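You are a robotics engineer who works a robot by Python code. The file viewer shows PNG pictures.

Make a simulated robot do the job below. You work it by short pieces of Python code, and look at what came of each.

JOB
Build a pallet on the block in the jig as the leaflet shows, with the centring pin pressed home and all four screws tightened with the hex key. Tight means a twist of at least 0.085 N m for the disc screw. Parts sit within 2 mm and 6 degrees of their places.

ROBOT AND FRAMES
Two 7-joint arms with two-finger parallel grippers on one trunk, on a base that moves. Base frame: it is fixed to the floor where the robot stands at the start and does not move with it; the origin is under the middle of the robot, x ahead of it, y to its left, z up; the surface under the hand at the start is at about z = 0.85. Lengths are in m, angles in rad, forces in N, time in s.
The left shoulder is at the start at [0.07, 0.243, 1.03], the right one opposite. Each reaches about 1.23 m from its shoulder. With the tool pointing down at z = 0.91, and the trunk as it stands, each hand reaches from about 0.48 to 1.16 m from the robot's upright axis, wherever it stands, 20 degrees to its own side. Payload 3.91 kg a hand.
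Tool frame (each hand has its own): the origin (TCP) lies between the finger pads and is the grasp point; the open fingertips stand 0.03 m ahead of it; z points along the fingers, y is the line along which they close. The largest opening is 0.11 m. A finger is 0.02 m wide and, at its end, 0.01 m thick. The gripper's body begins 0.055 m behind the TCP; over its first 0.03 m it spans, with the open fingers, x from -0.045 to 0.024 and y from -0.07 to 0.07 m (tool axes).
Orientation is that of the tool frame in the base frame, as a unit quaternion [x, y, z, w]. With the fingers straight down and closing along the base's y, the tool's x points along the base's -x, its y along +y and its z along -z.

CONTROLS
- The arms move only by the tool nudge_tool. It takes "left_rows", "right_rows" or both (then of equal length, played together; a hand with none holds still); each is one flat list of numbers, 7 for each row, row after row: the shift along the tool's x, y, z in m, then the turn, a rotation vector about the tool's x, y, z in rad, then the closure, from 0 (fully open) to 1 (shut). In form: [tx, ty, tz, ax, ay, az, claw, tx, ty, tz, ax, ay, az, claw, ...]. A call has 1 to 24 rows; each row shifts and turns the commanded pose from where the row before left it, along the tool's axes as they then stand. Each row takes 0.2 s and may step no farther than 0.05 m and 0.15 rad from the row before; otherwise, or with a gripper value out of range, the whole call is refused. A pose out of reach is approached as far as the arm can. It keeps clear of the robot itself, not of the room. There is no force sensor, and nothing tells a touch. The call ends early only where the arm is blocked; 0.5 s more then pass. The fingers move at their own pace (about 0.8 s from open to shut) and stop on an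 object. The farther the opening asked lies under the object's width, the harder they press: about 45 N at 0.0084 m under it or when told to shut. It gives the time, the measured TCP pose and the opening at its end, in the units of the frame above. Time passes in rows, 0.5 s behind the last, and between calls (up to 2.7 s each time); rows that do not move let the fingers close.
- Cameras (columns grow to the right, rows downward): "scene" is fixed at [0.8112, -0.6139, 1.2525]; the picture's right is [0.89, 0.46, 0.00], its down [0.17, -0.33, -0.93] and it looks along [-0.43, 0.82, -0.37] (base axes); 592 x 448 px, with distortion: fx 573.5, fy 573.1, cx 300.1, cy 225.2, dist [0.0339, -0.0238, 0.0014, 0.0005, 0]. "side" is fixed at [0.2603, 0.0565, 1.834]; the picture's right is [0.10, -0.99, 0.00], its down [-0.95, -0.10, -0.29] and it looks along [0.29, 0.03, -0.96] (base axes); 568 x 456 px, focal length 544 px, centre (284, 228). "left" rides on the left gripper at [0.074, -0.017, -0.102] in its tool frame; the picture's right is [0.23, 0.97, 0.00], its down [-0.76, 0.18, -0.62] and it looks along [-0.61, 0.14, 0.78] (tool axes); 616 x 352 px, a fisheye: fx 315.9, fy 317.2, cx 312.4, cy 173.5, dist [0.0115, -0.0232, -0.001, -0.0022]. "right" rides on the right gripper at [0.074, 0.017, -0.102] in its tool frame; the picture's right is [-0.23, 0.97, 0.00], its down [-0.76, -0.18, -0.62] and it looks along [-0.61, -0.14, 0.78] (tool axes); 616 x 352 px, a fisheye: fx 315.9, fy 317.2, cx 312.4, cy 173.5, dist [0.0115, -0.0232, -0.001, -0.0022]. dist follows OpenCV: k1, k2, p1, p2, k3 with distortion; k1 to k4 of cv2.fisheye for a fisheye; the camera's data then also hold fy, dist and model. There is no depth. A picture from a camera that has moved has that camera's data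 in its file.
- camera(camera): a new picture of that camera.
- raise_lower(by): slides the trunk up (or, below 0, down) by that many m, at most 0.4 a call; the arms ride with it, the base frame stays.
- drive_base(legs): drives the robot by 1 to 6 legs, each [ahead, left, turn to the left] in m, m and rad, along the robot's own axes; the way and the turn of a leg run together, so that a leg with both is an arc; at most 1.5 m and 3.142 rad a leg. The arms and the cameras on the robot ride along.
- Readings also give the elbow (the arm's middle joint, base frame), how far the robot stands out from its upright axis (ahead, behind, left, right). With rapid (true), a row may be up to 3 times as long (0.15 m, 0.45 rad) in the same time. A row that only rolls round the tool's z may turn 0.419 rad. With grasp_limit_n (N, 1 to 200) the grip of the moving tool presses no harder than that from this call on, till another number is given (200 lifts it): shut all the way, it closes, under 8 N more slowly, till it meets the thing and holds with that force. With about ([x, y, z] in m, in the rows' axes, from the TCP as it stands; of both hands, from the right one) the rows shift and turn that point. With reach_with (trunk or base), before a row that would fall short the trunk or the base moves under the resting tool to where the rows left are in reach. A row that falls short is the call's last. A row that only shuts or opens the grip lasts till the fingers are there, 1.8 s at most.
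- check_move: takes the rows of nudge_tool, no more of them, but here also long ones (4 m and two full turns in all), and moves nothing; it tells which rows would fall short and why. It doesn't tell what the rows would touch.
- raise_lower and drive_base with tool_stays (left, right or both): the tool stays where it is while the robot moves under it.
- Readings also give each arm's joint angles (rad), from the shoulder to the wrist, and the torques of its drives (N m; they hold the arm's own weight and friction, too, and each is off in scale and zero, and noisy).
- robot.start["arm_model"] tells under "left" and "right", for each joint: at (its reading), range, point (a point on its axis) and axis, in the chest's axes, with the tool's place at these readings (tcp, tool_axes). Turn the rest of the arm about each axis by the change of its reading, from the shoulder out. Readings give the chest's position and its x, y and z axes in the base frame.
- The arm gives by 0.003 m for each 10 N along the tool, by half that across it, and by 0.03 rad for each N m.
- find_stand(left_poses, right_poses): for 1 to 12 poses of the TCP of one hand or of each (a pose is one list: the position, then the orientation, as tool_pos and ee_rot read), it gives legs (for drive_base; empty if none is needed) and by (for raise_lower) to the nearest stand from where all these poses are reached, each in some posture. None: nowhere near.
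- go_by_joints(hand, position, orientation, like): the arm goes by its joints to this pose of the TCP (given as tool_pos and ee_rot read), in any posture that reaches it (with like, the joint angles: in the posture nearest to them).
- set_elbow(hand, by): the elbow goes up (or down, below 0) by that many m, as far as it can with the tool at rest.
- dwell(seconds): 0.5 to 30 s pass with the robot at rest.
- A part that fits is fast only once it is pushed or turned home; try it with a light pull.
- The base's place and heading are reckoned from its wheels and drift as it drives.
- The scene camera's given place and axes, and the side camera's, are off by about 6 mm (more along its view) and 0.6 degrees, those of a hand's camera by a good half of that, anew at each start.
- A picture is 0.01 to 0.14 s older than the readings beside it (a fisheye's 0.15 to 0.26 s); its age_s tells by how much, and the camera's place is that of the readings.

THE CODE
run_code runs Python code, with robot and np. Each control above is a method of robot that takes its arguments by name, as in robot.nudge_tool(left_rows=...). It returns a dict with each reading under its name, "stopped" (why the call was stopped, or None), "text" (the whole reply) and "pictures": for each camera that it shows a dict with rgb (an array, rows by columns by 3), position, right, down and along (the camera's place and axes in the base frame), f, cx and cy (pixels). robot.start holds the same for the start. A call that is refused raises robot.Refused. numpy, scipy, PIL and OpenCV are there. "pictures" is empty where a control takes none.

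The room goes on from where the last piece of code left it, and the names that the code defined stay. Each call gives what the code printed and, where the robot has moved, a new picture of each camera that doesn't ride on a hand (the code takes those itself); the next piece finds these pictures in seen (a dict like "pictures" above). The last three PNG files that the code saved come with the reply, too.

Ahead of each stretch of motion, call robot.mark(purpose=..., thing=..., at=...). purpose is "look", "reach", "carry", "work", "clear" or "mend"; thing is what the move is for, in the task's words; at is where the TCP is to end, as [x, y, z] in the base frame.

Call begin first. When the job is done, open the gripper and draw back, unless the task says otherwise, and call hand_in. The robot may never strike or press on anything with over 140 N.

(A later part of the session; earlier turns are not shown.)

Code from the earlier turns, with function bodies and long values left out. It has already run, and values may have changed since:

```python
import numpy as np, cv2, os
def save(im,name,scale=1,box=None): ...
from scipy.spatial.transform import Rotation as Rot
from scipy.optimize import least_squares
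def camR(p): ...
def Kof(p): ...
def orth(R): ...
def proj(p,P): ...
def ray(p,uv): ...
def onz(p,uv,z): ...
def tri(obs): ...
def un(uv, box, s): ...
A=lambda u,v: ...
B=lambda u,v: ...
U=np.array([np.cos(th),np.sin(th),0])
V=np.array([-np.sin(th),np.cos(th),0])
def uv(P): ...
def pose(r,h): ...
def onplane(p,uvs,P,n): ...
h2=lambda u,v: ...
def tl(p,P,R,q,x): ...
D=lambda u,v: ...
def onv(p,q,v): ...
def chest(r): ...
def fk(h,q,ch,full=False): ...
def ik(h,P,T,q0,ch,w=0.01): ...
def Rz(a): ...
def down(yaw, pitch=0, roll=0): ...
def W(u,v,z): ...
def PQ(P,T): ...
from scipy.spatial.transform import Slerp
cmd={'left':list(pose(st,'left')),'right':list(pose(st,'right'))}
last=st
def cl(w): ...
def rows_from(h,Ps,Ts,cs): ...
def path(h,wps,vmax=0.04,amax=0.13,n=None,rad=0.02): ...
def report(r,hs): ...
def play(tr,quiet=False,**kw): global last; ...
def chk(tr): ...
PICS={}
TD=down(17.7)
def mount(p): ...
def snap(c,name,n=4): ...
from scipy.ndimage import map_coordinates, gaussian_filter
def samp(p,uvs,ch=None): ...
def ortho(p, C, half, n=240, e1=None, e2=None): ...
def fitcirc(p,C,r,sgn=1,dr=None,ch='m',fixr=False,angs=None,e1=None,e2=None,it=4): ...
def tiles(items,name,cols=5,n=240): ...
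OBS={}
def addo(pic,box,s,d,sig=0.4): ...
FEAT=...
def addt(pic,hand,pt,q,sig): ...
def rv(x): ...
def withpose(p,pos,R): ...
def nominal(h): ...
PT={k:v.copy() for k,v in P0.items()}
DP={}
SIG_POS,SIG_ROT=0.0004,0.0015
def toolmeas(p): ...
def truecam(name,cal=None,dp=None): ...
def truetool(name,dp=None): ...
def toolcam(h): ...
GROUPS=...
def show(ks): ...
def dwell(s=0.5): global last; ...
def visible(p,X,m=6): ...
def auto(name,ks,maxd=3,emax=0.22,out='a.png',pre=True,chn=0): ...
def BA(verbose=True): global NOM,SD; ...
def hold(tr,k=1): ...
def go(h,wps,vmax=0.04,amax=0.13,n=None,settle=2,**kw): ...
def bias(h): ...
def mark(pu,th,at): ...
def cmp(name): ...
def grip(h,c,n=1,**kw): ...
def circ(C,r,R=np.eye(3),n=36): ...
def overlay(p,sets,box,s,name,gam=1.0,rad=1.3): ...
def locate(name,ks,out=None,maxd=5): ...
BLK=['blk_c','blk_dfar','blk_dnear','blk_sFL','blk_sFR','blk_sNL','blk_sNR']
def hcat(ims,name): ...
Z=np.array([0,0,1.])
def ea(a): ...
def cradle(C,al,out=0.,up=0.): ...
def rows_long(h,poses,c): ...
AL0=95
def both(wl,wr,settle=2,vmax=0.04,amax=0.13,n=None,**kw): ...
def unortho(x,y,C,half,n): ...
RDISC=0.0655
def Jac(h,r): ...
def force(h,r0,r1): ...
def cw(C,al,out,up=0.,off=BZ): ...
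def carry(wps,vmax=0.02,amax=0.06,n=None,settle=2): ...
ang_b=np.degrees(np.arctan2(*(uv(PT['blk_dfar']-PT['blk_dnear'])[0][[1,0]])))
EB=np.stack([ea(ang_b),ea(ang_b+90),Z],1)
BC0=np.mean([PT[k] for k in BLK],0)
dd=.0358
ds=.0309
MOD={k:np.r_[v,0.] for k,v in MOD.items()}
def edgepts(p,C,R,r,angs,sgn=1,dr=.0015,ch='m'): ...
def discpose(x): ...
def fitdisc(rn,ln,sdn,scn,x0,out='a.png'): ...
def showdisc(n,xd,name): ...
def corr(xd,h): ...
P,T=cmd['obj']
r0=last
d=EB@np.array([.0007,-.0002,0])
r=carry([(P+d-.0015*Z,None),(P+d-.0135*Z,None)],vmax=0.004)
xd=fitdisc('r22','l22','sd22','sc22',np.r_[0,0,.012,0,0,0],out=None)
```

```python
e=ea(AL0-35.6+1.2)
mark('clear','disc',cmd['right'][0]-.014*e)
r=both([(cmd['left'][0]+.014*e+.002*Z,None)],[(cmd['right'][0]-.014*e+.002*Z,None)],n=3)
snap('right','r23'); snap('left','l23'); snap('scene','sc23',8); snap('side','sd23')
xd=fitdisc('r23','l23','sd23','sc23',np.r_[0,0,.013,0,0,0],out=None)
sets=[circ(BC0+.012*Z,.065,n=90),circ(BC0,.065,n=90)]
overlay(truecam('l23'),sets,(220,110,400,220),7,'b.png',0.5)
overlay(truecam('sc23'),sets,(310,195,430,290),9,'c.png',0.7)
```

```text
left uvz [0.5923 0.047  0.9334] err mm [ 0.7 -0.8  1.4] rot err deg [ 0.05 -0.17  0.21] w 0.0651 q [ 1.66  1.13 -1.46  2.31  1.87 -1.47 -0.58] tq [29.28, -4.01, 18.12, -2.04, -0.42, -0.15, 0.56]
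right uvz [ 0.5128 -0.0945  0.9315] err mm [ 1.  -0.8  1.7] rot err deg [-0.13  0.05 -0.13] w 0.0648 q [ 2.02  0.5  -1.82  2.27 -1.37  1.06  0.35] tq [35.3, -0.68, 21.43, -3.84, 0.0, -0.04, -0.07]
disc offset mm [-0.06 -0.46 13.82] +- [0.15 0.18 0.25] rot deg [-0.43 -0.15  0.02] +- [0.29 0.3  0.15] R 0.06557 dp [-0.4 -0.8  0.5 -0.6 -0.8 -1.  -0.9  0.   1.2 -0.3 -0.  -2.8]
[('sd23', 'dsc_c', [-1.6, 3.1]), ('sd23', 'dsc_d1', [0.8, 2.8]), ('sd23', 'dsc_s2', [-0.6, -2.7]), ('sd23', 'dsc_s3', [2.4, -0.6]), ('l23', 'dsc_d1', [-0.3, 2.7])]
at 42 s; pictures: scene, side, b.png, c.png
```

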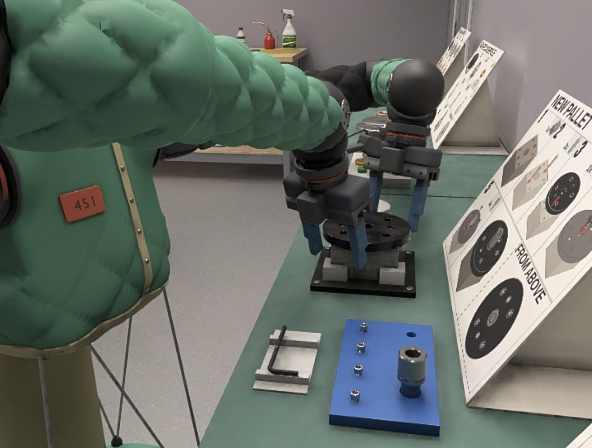

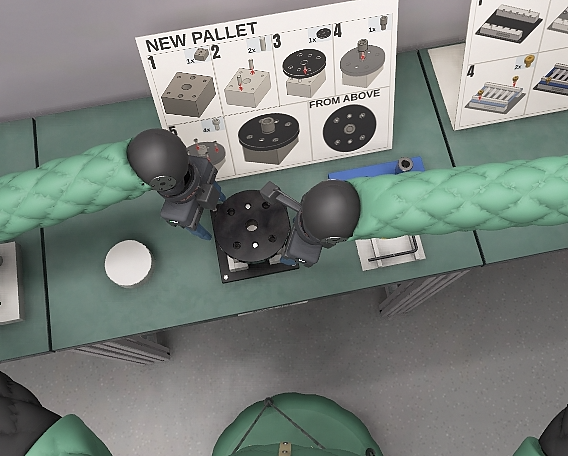

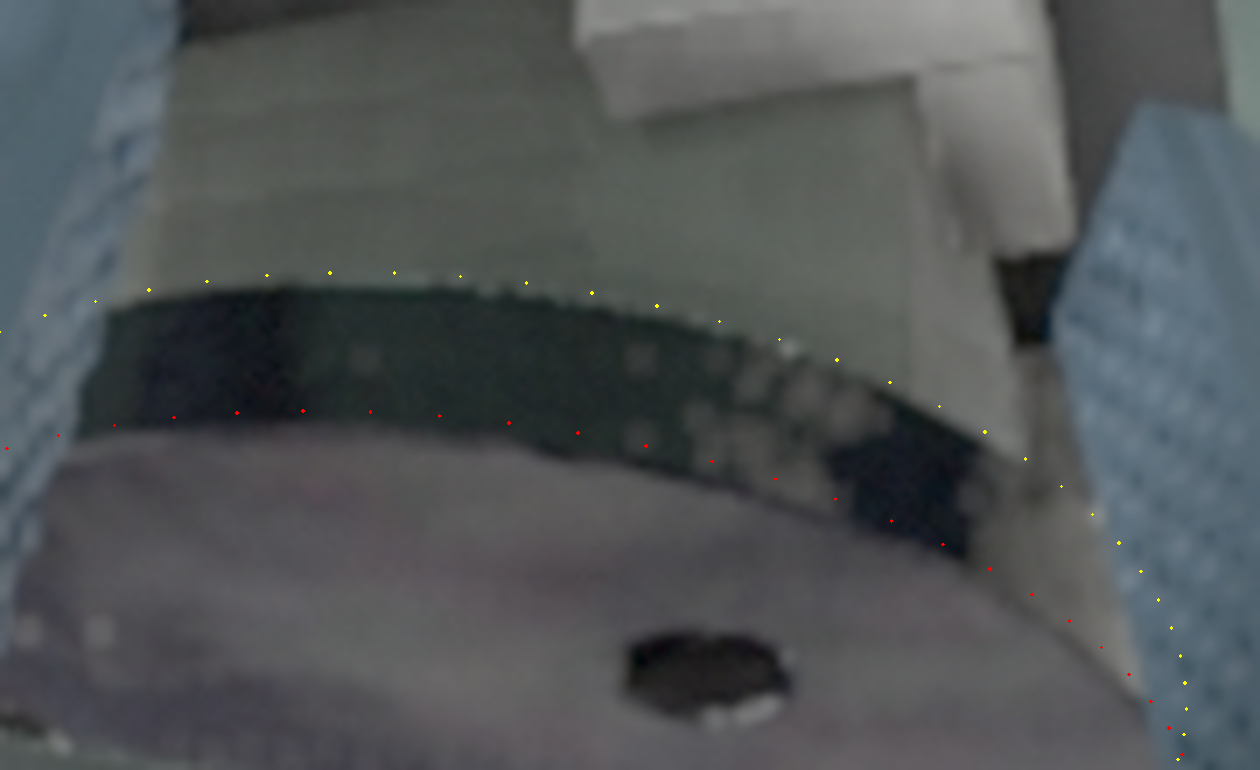

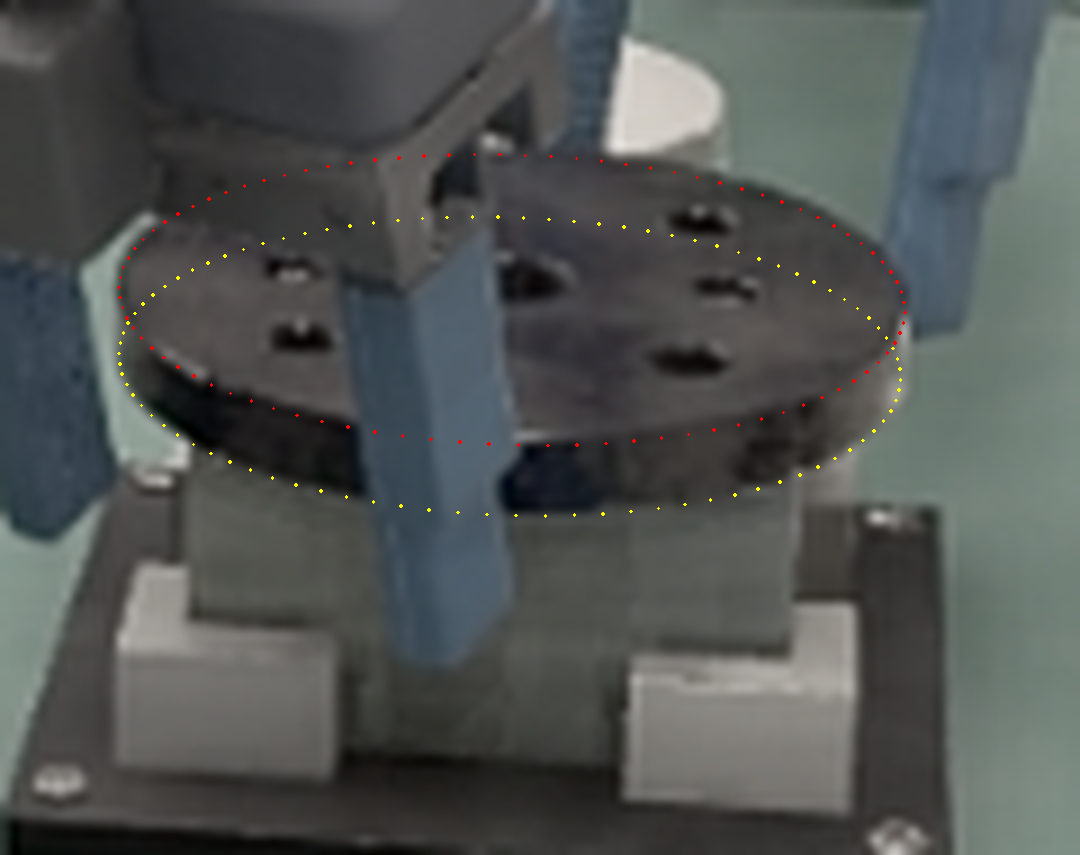

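```python
DT=BC0+0.0128*Z   # disc top centre
for k in MOD: PT[k+'_']=DT+EB@(MOD[k]+np.r_[xd[:2],0]*0.7); FEAT[k+'_']=FEAT[k]
DSC2=[k+'_' for k in MOD]; GROUPS.append(DSC2)
def tilted(al,beta):  # fingers lean by beta toward -ea(al), camera on the ea(al) side
    e=ea(al); b=np.radians(beta); z=-np.cos(b)*Z-np.sin(b)*e; x=np.cos(b)*e-np.sin(b)*Z; return np.stack([x,np.cross(z,x),z],1)
TL=tilted(88,27); PL=W(.557,.135,1.02)
g=PT['pin'].copy(); g[2]=0.9225
Pr,Tr=cmd['right']; Pl,Tl=cmd['left']
sr=Slerp([0,1],Rot.from_matrix([Tr,TD])); sl=Slerp([0,1],Rot.from_matrix([Tl,TL]))
wl=[(Pl+.035*Z+.012*e,sl(.15).as_matrix(),None),(PL,TL,cl(.10))]
wr=[(Pr+.04*Z-.012*e,sr(.08).as_matrix(),None),(g+.07*Z+.05*V-.02*U,sr(.85).as_matrix(),cl(.05)),(g+.035*Z,TD,cl(.045))]
print(chk({'left':tuple(np.array(x) for x in([w[0] for w in wl],[w[1] for w in wl],[0,0])),'right':tuple(np.array(x) for x in([w[0] for w in wr[1:]],[w[1] for w in wr[1:]],[0,0]))}))
mark('reach','centring pin',g)
r=both(wl,wr)
snap('right','r24'); snap('left','l24'); snap('scene','sc24')
P24,T24=locate('r24',['s1','s2','s3','s4','th1','th2','jigFR'],out='c.png')
pt=PT['pin']
sets=[circ(pt,.014),circ(pt,.007),circ(pt-.027*Z,.014),circ(np.r_[pt[:2],.8632],.010)]
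overlay(truecam('r24'),sets,(260,30,380,160),8,'a.png',0.6)
save(np.clip(PICS['l24']['rgb'],0,255),'b.png',2)
```

```text
every row is in reach
left uvz [0.5553 0.1328 1.0216] err mm [-1.7 -2.2  1.6] rot err deg [-0.02  0.17 -0.02] w 0.0998 q [ 1.76  1.42 -1.34  2.41  2.02 -1.36 -0.26] tq [18.62, -9.06, 16.81, -3.97, -0.38, 0.05, 0.55]
right uvz [ 0.6152 -0.322   0.9602] err mm [0.4 0.3 2.7] rot err deg [ 0.1   0.13 -0.34] w 0.0454 q [ 1.85  0.75 -1.66  1.99 -1.35  1.57 -2.21] tq [39.53, -2.94, 24.74, -2.83, 0.07, 0.05, -0.04]
located r24 ['th1', 'th2', 'jigFR'] res 0.7 dp [-0.16  0.03  0.24  0.96  0.5   1.44]
at 46 s; pictures: scene, side, c.png, a.png, b.png
```

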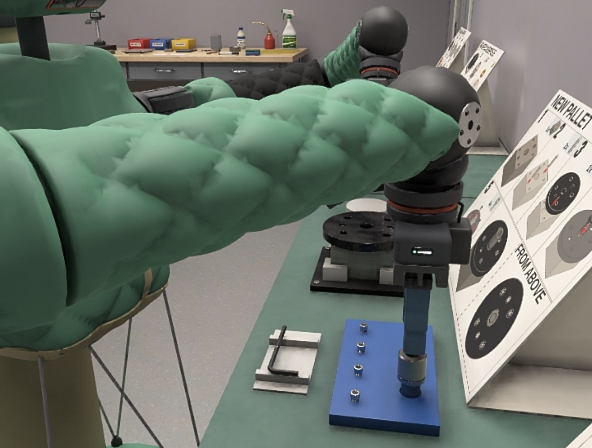

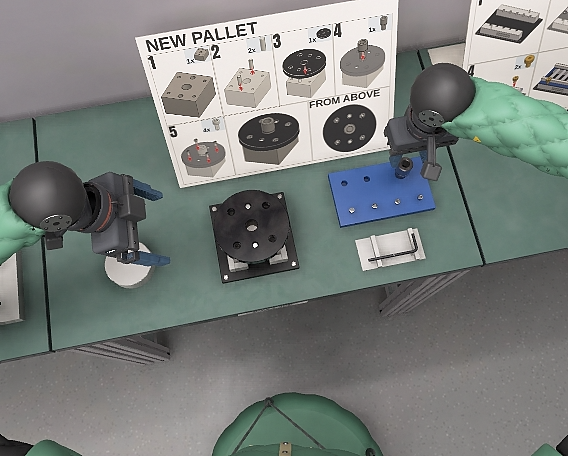

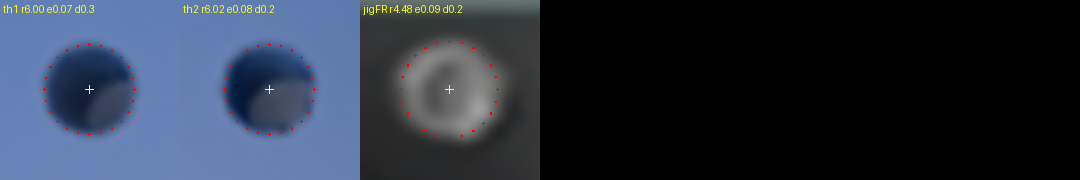

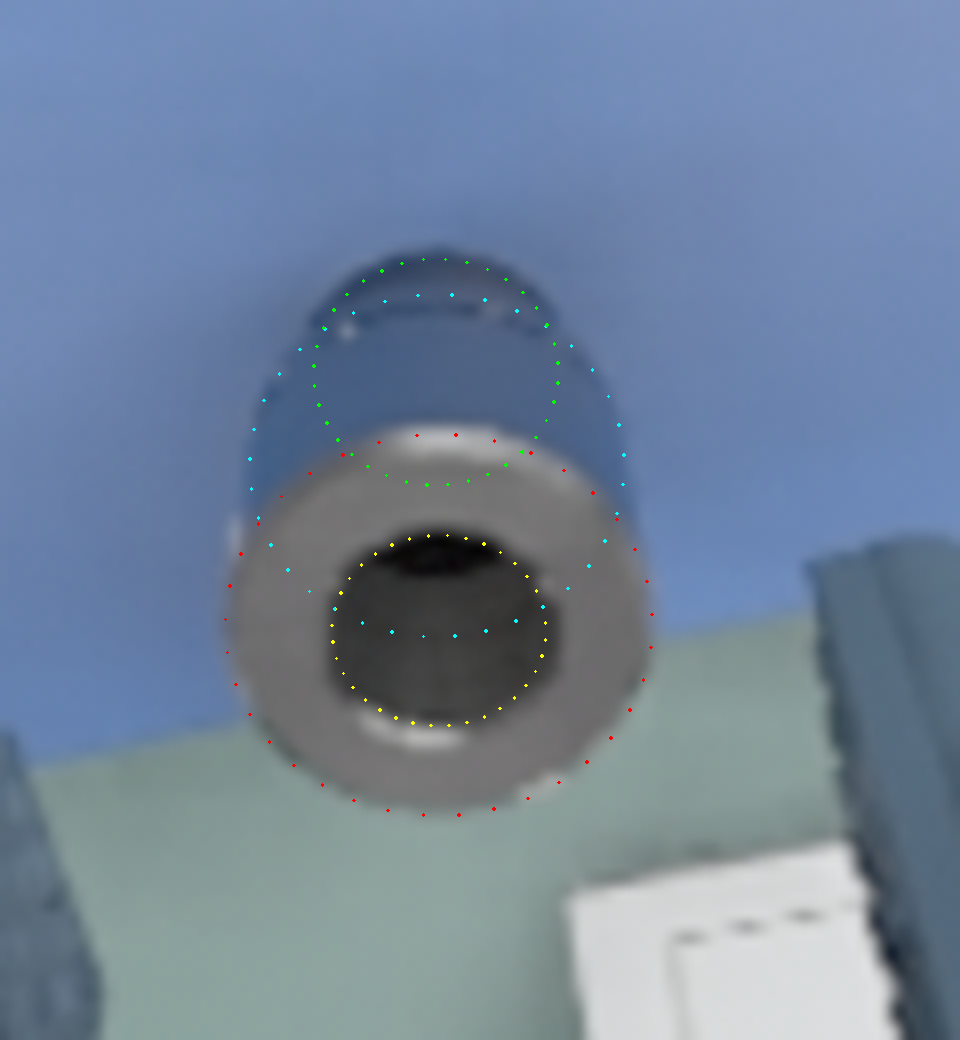

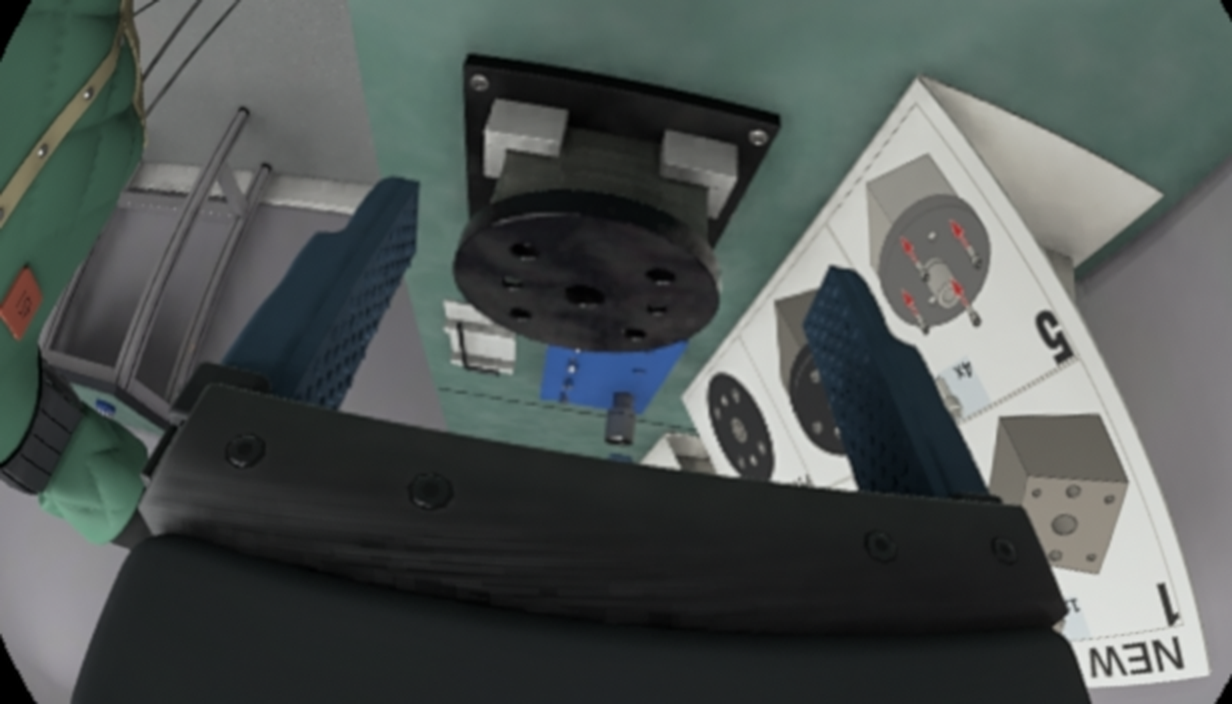

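```python
g=PT['pin'].copy(); g[2]=0.9222
gc=g+(cmd['right'][0]-P24)
r=go('right',[(gc,TD,cl(.038))],vmax=.02,settle=0)
r=grip('right',1.0,n=3)
snap('right','r25'); snap('scene','sc25',6)
P25,T25=locate('r25',['s3','s4','s2','th1','th2','jigFR'],out='c.png')
ptop=(PT['pin']-P25)@T25; pax=T25.T@(-Z); print(ptop*1e3,pax)
pt=PT['pin']
sets=[circ(pt,.014),circ(pt,.007),circ(pt-.027*Z,.014),circ(np.r_[pt[:2],.8632],.010)]
hcat([overlay(truecam('r25'),sets,(260,70,370,200),6,None,0.6),overlay(truecam('sc25'),sets,(390,335,440,405),11,None,0.7)],'a.png')
```

```text
right uvz [ 0.6159 -0.322   0.9227] err mm [0.8 0.2 3.5] rot err deg [-0.   -0.   -0.34] w 0.0384 q [ 1.83  0.74 -1.69  2.   -1.39  1.53 -2.2 ] tq [38.93, -2.59, 25.1, -2.35, -0.12, 0.03, -0.08]
right uvz [ 0.6156 -0.3224  0.9229] err mm [ 0.5 -0.3  3.7] rot err deg [-0.   -0.   -0.34] w 0.0281 q [ 1.83  0.75 -1.69  2.   -1.39  1.53 -2.2 ] tq [38.34, -2.76, 24.75, -2.51, 0.35, 0.19, -0.15]
located r25 ['s4', 'th1', 'th2'] res 0.9 dp [-0.88  0.27 -1.03 -0.45 -0.14 -0.87]
[-0.058  -0.2604 11.2352] [ 0.0011 -0.0004  1.    ]
at 49 s; pictures: scene, side, c.png, a.png
```

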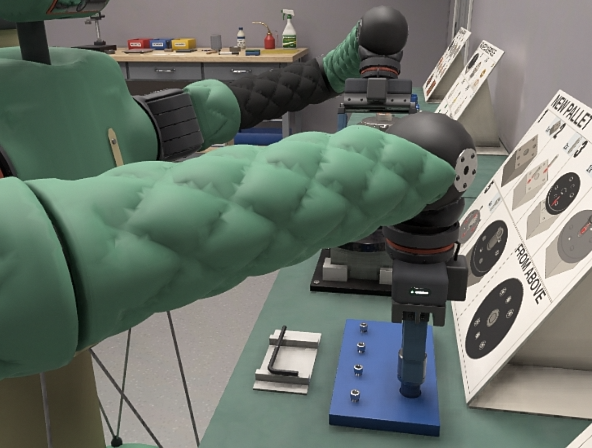

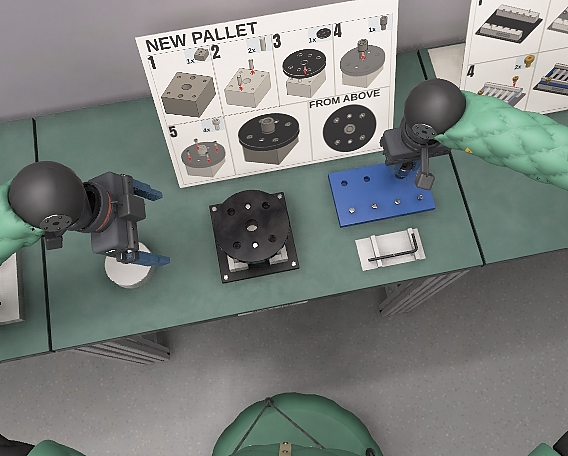

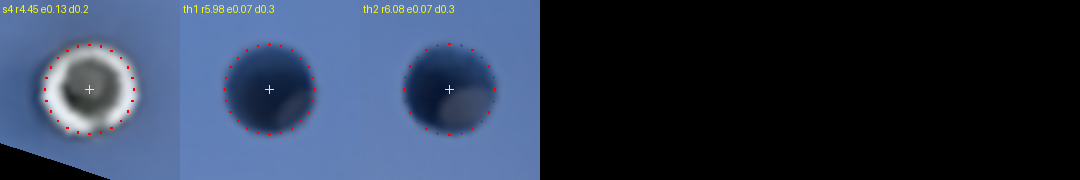

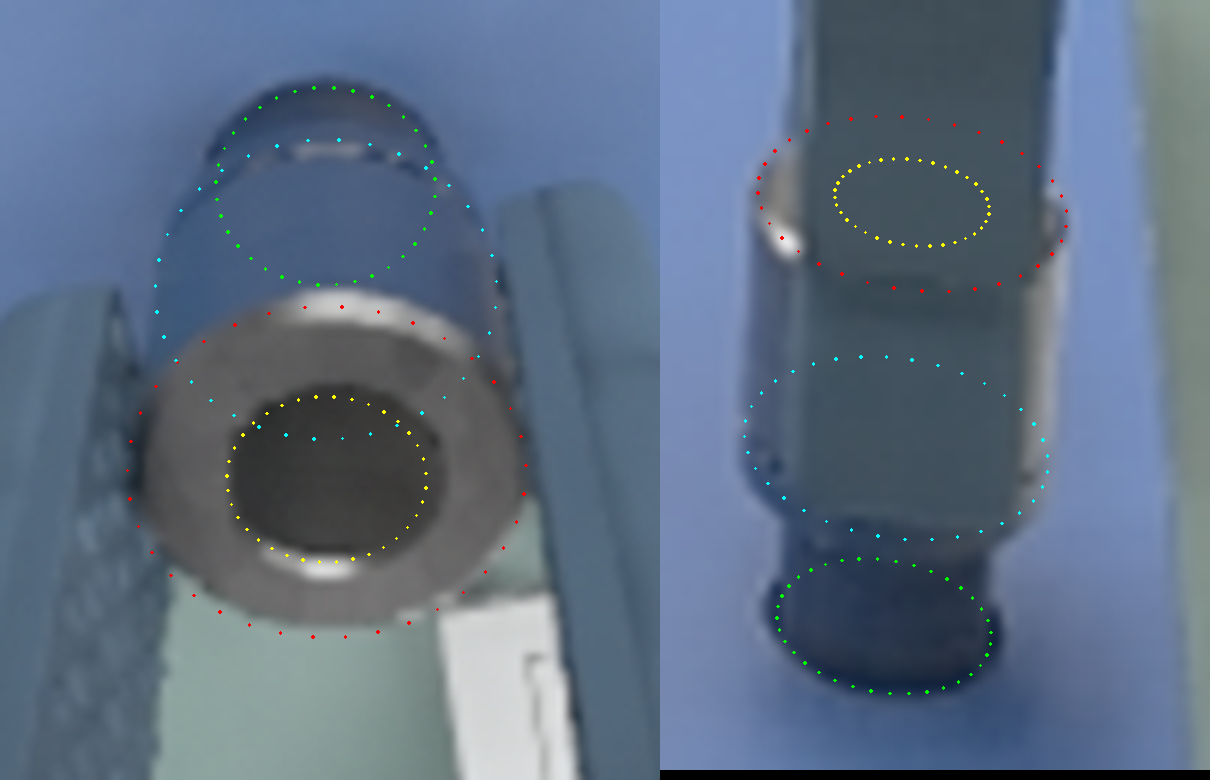

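```python
P=cmd['right'][0]; H=PT['dsc_c_']; tg=H+.0775*Z
mark('carry','centring pin',H+.04*Z)
r=go('right',[(P+.03*Z,None),(P+.085*Z+.03*V-.005*U,None),(tg+.018*Z-.045*V+.008*U,None),(tg,None)],vmax=0.035)
p=snap('right','r26'); snap('scene','sc26',6); snap('left','l26')
P26,T26=locate('r26',['dsc_s2_','dsc_s3_','dsc_s4_','jigNL','jigNR','jigFL','th1','s1','s2'],out='c.png')
ptop=np.array([.0006,0,.0112])
def pinsets(P,T,L=.057): return [circ(P+T@ptop,.014,T),circ(P+T@(ptop+[0,0,.028]),.014,T),circ(P+T@(ptop+[0,0,L]),.01,T),circ(H,.011)]
sets=pinsets(P26,T26)
overlay(truecam('r26'),sets,(260,50,370,200),7,'a.png',0.5)
hcat([overlay(truecam('sc26'),sets,(340,160,395,245),11,None,0.6),overlay(truecam('l26'),sets,(255,120,335,235),8,None,0.5)],'b.png')
print('bottom-hole',uv(P26+T26@(ptop+[0,0,.057])-H)*1e3)
```

```text
right uvz [ 0.5535 -0.0224  1.0077] err mm [1.3 1.2 2.7] rot err deg [-0.02  0.11 -0.34] w 0.0281 q [ 1.95  0.28 -1.59  2.01 -1.21  1.5  -1.73] tq [39.31, 1.52, 25.01, -5.69, 0.1, 0.19, -0.08]
located r26 ['dsc_s2_', 'dsc_s3_', 'dsc_s4_', 'th1', 's1', 's2'] res 11.4 dp [-0.3  -1.52 -0.63 -3.44  5.34  3.9 ]
bottom-hole [[-0.1917 -1.1813 11.4546]]
at 52 s; pictures: scene, side, c.png, a.png, b.png
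```

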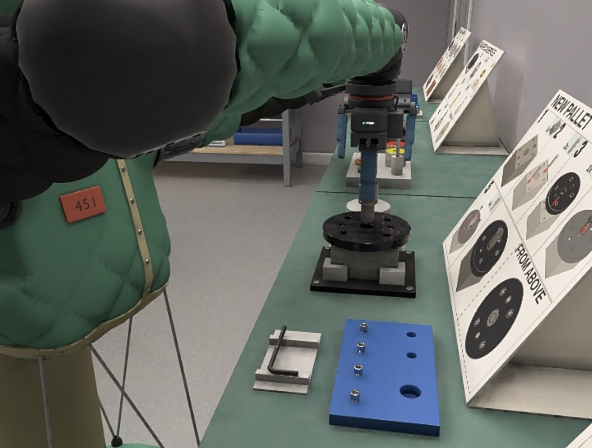

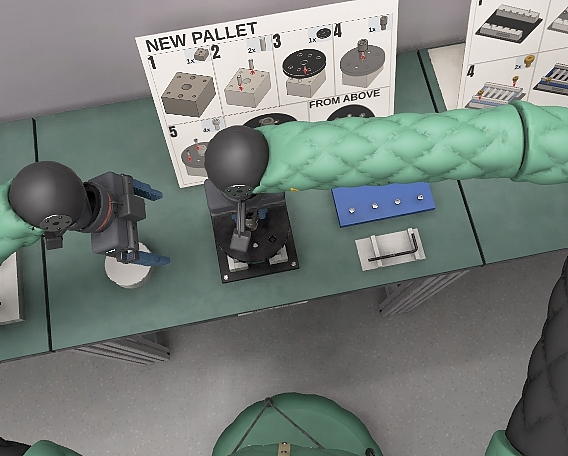

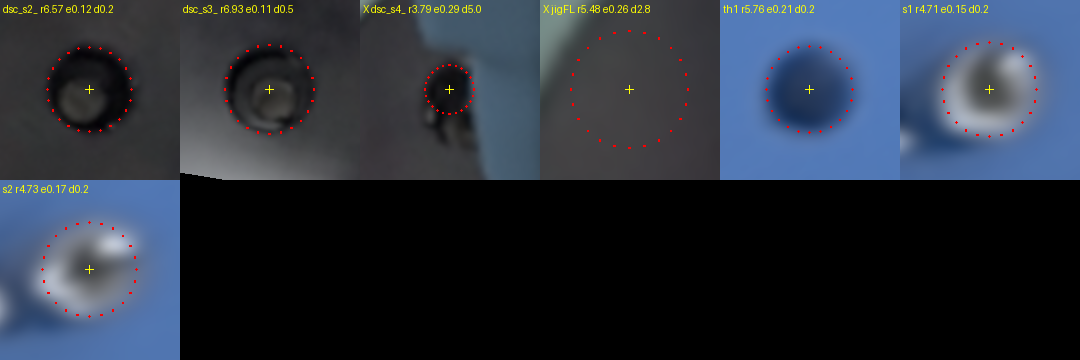

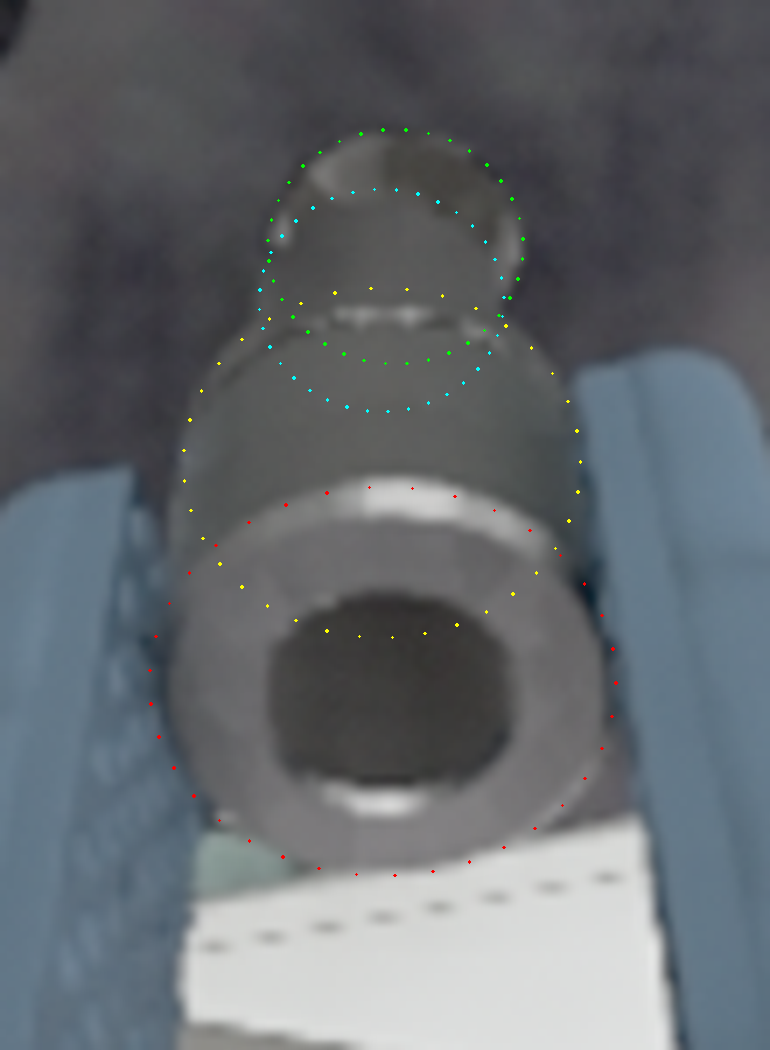

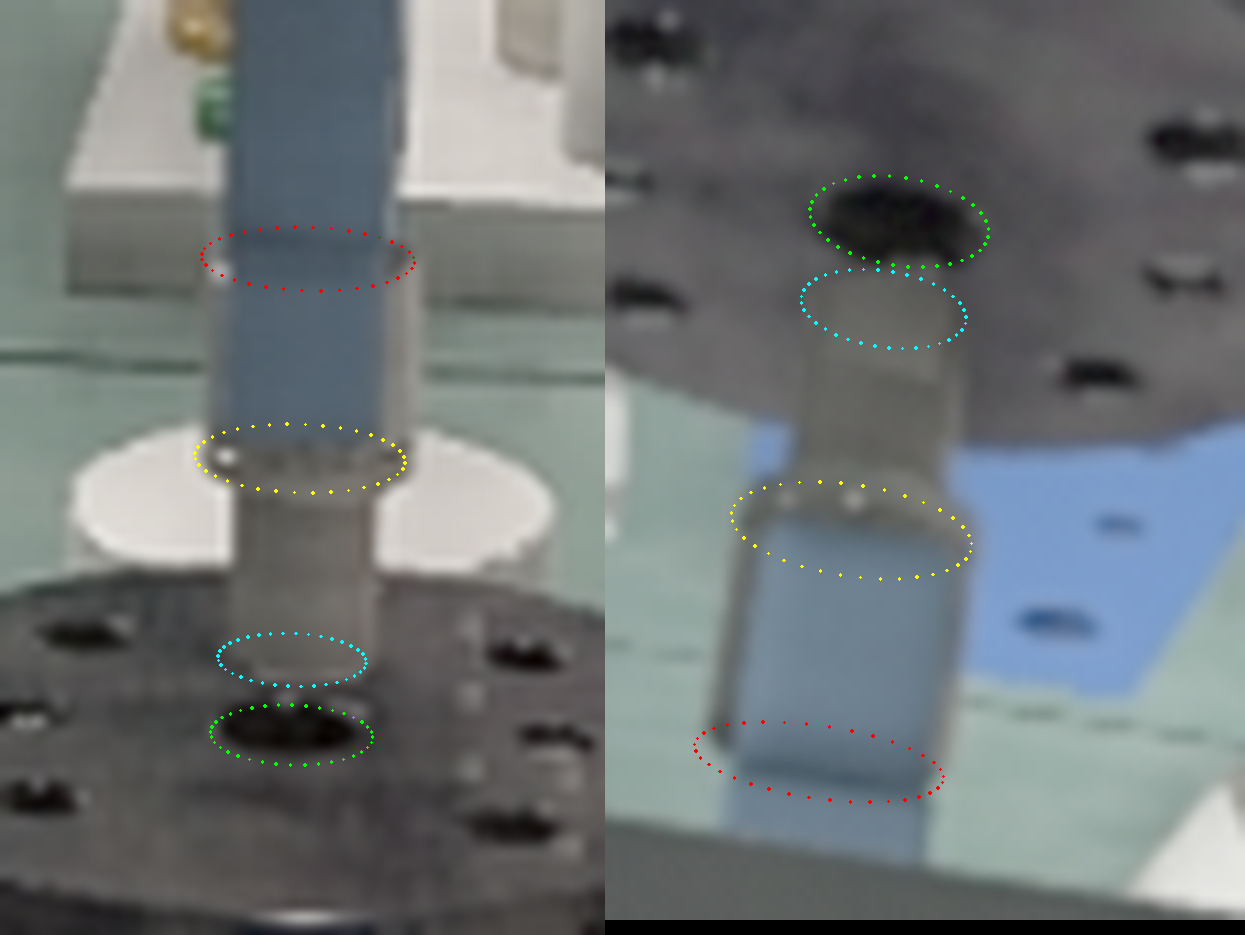

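```python
def hidden(name,X,r=0.):
    p=PICS[name]
    if p['cam'] not in('left','right'): return False
    P,T=truetool(name); c=(truecam(name)['position']-P)@T; w=p['w']
    pts=np.vstack([X[None],circ(X,r*1.25,n=8)]) if r else X[None]
    for x in (pts-P)@T:
        s=np.linspace(0,1,300)[:,None]; L=c+(x-c)*s
        fin=(np.abs(L[:,0])<.011)&(np.abs(L[:,1])>w/2-.0005)&(np.abs(L[:,1])<w/2+np.where(L[:,2]>.002,.011,.016))&(L[:,2]<.031)&(L[:,2]>-.06)
        body=(L[:,0]<.025)&(L[:,0]>-.045)&(np.abs(L[:,1])<.056)&(L[:,2]<-.055)
        if (fin|body).any(): return True
    return False
def auto(name,ks,maxd=3,emax=0.22,out='a.png',pre=True,chn=0):
    p=truecam(name); it=[]
    for k in ks:
        OBS.pop((name,k),None)
        if not visible(p,PT[k],10) or hidden(name,PT[k],FEAT[k][0]): continue
        ch=2 if k[:2]=='th' else ('m' if k[:3]=='dsc' else chn); dr=.0015 if k[:3]=='dsc' else None
        C,r,e=fitcirc(p,PT[k],*FEAT[k],ch=ch,dr=dr); C,r,e=fitcirc(p,C,*FEAT[k],ch=ch,dr=dr); d=np.linalg.norm(proj(p,C)-proj(p,PT[k]))
        ok=d<maxd and e<emax and abs(r/FEAT[k][0]-1)<0.12
        if ok: OBS[(name,k)]=(proj(p,C)[0],0.15 if k[:3]=='blk' else 0.3 if k!='pin' else 0.5)
        it.append((p,C,FEAT[k][0]*2,[r],'%s%s r%.2f e%.2f d%.1f'%('' if ok else 'X ',k,r*1e3,e,d)))
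    if out and it: tiles(it,out,6,180)
    return it
P26,T26=locate('r26',['dsc_s2_','dsc_s3_','dsc_d2_','th1','th2','s1','s2'],out='c.png'); cmp('r26')
sets=pinsets(P26,T26)
hcat([overlay(truecam('r26'),sets,(260,50,370,190),6,None,0.5),overlay(truecam('sc26'),sets,(340,170,395,240),12,None,0.6)],'b.png')
print('bottom-hole',uv(P26+T26@(ptop+[0,0,.057])-H)*1e3)
```

```text
located r26 ['dsc_s2_', 'dsc_s3_', 'dsc_d2_', 'th1', 'th2', 's1', 's2'] res 1.0 dp [-0.36 -1.84 -0.47 -0.36  1.95  1.46]
r26 true [ 552.9048  -24.9598 1007.2996] read [0.5742 2.5217 0.4004] cam [1.2264 0.7663 0.5347] cmd [-0.7376  1.3706 -2.3157]
bottom-hole [[-0.058  -1.3415 11.6178]]
at 52 s; pictures: c.png, b.png
```

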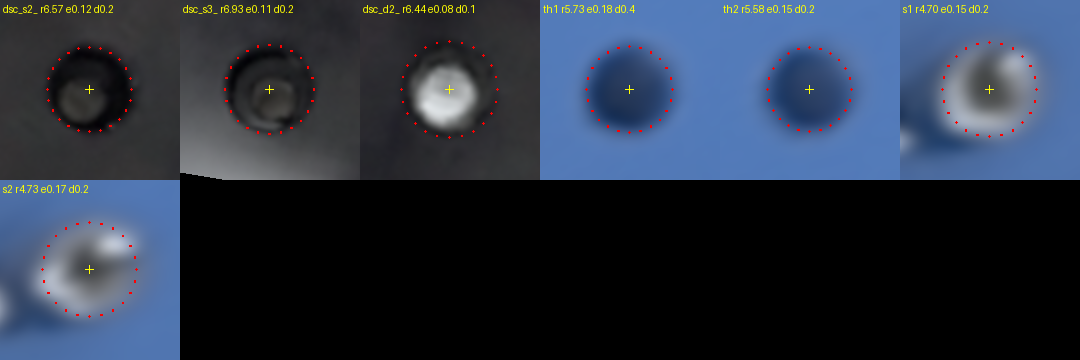

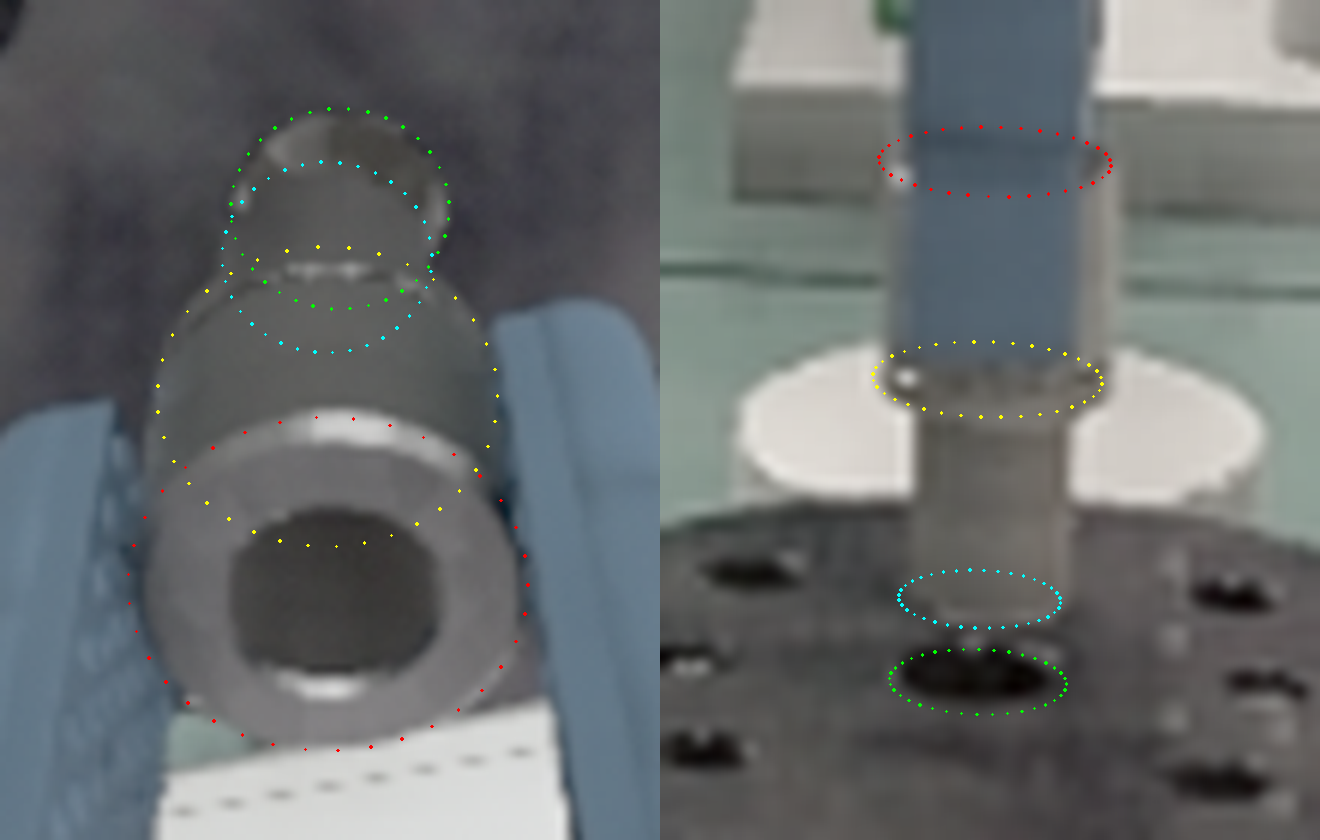

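```python
pax=np.array([-0.016,0,1.]); pax/=np.linalg.norm(pax); ptop=np.array([.0001,0,.0118]); pbot=ptop+pax*.056
def pinsets(P,T): return [circ(P+T@ptop,.0135,T),circ(P+T@(ptop+pax*.027),.014,T),circ(P+T@pbot,.01,T),circ(H,.011)]
def align(h,Pt,Tt,tip,ax,goal,gdir=-Z):
    """new command so that the tool point tip goes to goal with the tool axis ax along gdir; Pt,Tt true pose now"""
    a=Tt@ax; w=np.cross(a,gdir); dR=rv(w/np.linalg.norm(w)*np.arcsin(np.linalg.norm(w)))
    Tn=dR@Tt; Pn=goal-Tn@tip
    return cmd[h][0]+(Pn-Pt), dR@cmd[h][1]
print(uv(P26+T26@pbot-H)*1e3)
r=go('right',[align('right',P26,T26,pbot,pax,H+.0015*Z)],n=3)
snap('right','r27'); snap('scene','sc27',6); snap('left','l27')
P27,T27=locate('r27',['dsc_s2_','dsc_s3_','dsc_d2_','th1','th2','s1','s2']); cmp('r27')
sets=pinsets(P27,T27)
hcat([overlay(truecam('r27'),sets,(260,50,370,190),6,None,0.5),overlay(truecam('sc27'),sets,(340,170,395,240),12,None,0.6)],'b.png')
overlay(truecam('l27'),sets,(255,120,335,215),10,'a.png',0.5)
print('bottom-hole',uv(P27+T27@pbot-H)*1e3)
```

```text
[[ 1.339  -1.348  12.0209]]
right uvz [ 0.5528 -0.0238  0.9961] err mm [ 1.1 -1.6  1.6] rot err deg [-0.07 -0.18 -0.34] w 0.0281 q [ 1.93  0.28 -1.6   2.02 -1.22  1.49 -1.72] tq [40.23, 1.95, 24.76, -4.65, 0.04, -0.01, -0.15]
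located r27 ['dsc_s2_', 'dsc_s3_', 'dsc_d2_', 'th1', 'th2', 's1'] res 1.4 dp [-0.45 -0.03  0.3  -0.39  1.43  0.88]
r27 true [552.5786 -23.2818 996.2817] read [ 0.2538 -0.5244 -0.1817] cam [ 0.6183  0.3046 -0.4118] cmd [-0.8602  1.0619 -1.8167]
bottom-hole [[0.4147 0.0971 1.0007]]
at 53 s; pictures: scene, side, b.png, a.png
```

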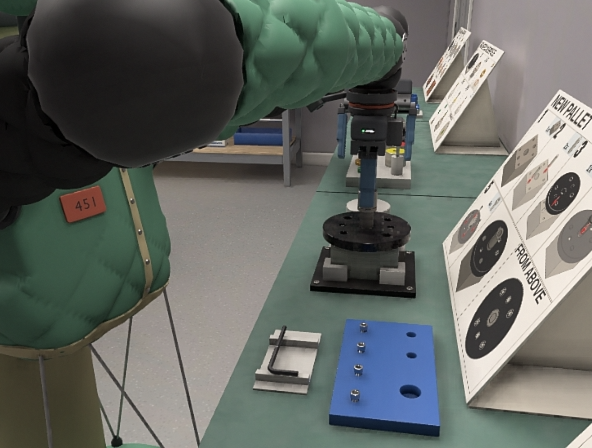

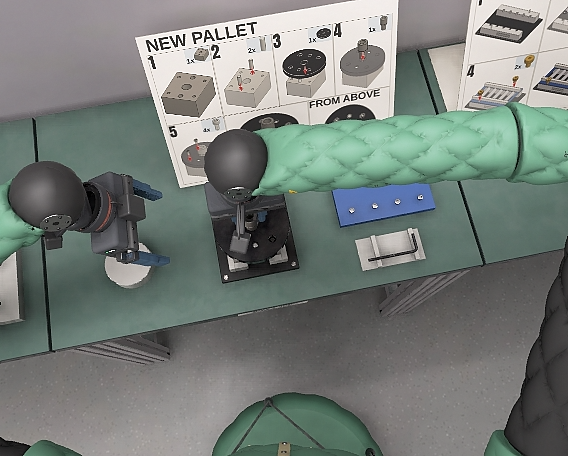

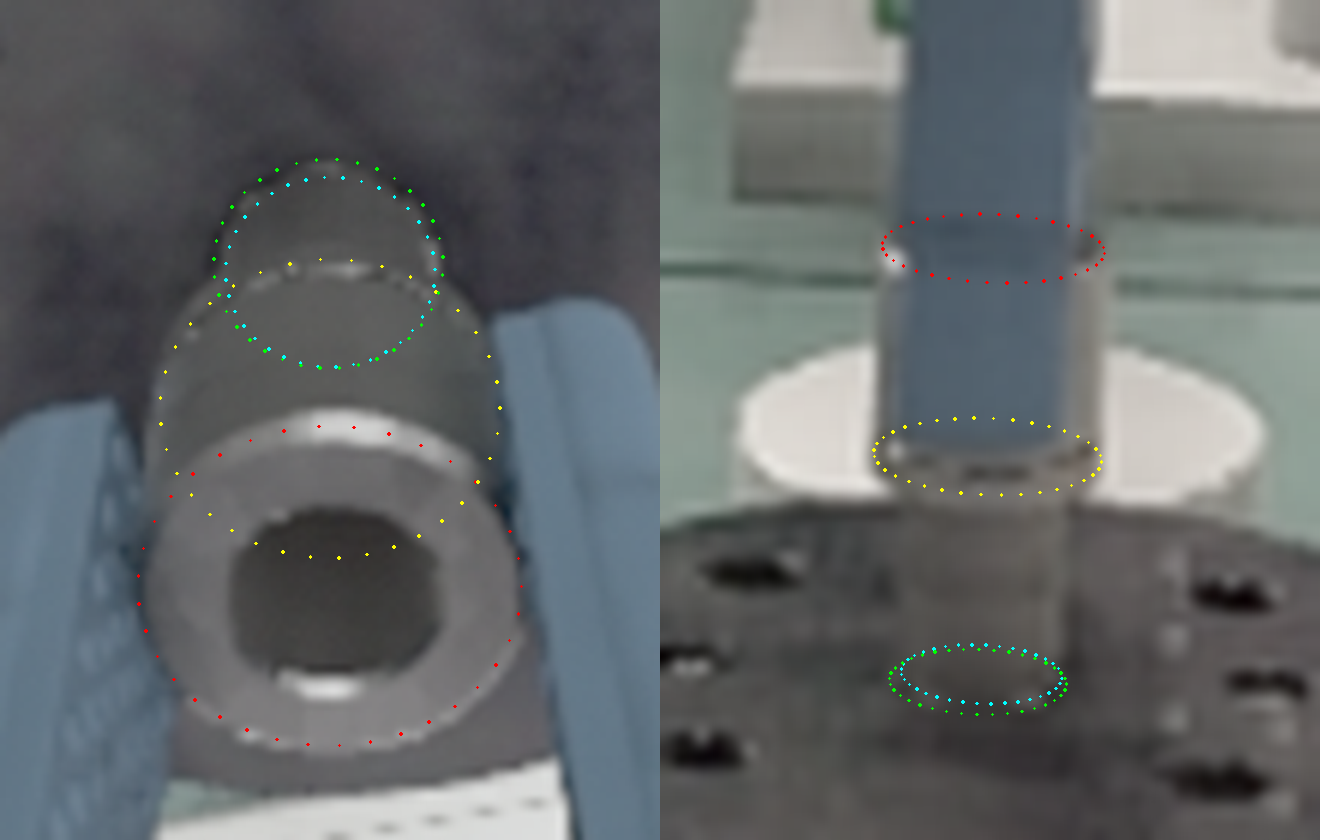

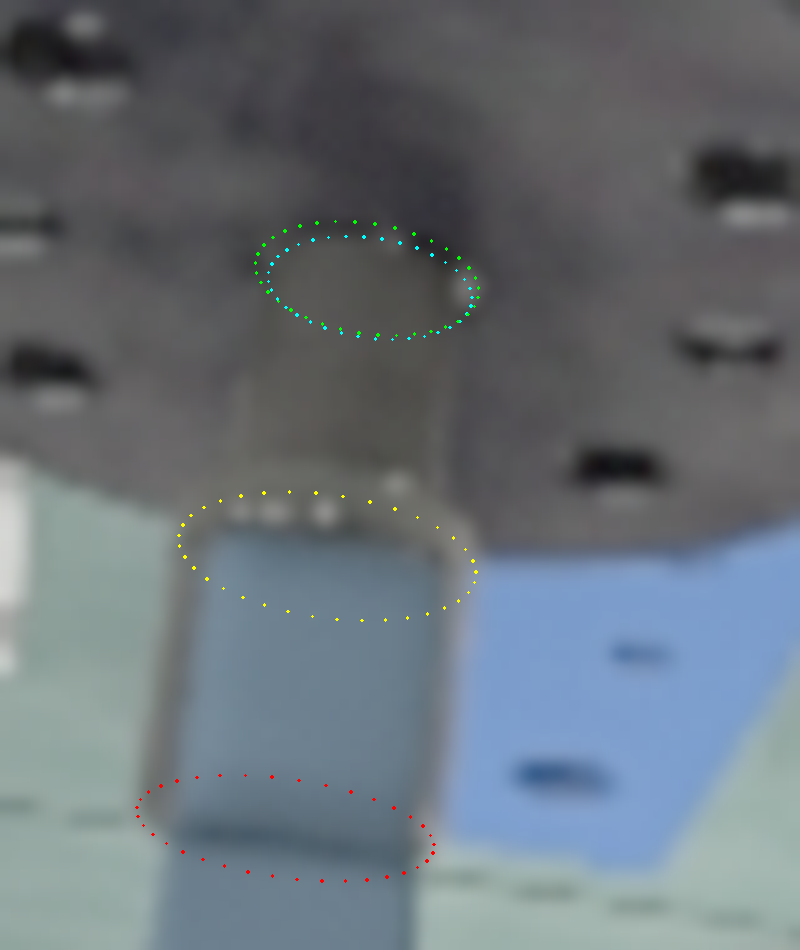

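```python
P=cmd['right'][0]; r0=last
mark('work','centring pin',P27-.027*Z)
r=go('right',[(P-.0004*U-.003*Z,None),(P-.0004*U-.0275*Z,None)],vmax=.006)
print('force',force('right',r0,r))
snap('right','r28'); snap('scene','sc28',6); snap('left','l28')
P28,T28=locate('r28',['dsc_s2_','dsc_s3_','dsc_d2_','th1','th2','s1','s2']); cmp('r28')
def pinsets(P,T): return [circ(P+T@ptop,.0135,T),circ(P+T@(ptop+pax*.030),.014,T),circ(H,.014)]
sets=pinsets(P28,T28)
hcat([overlay(truecam('r28'),sets,(260,70,370,190),6,None,0.5),overlay(truecam('sc28'),sets,(340,180,395,240),12,None,0.6)],'b.png')
overlay(truecam('l28'),sets,(255,120,335,205),10,'a.png',0.5)
print('top above disc',uv(P28+T28@ptop-H)*1e3)
```

```text
right uvz [ 0.5518 -0.0221  0.9757] err mm [0.5 0.1 8.7] rot err deg [ 0.   -0.63 -0.21] w 0.0281 q [ 1.92  0.28 -1.62  2.03 -1.25  1.47 -1.72] tq [35.36, -0.05, 17.03, -1.08, 0.95, -0.18, -0.11]
force [ -2.9  -2.  -13.4]
located r28 ['dsc_s2_', 'dsc_s3_', 'dsc_d2_', 'th1', 'th2', 's1', 's2'] res 2.0 dp [ 0.36 -0.45 -0.52 -0.81  1.81 -1.97]
r28 true [552.1899 -22.9894 974.5457] read [-0.3913  0.8776  1.1543] cam [-0.026   0.1964 -0.1213] cmd [-0.8715  0.7694 -7.5808]
top above disc [[-0.1436  0.5618 35.2627]]
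at 55 s; pictures: scene, side, b.png, a.png
```

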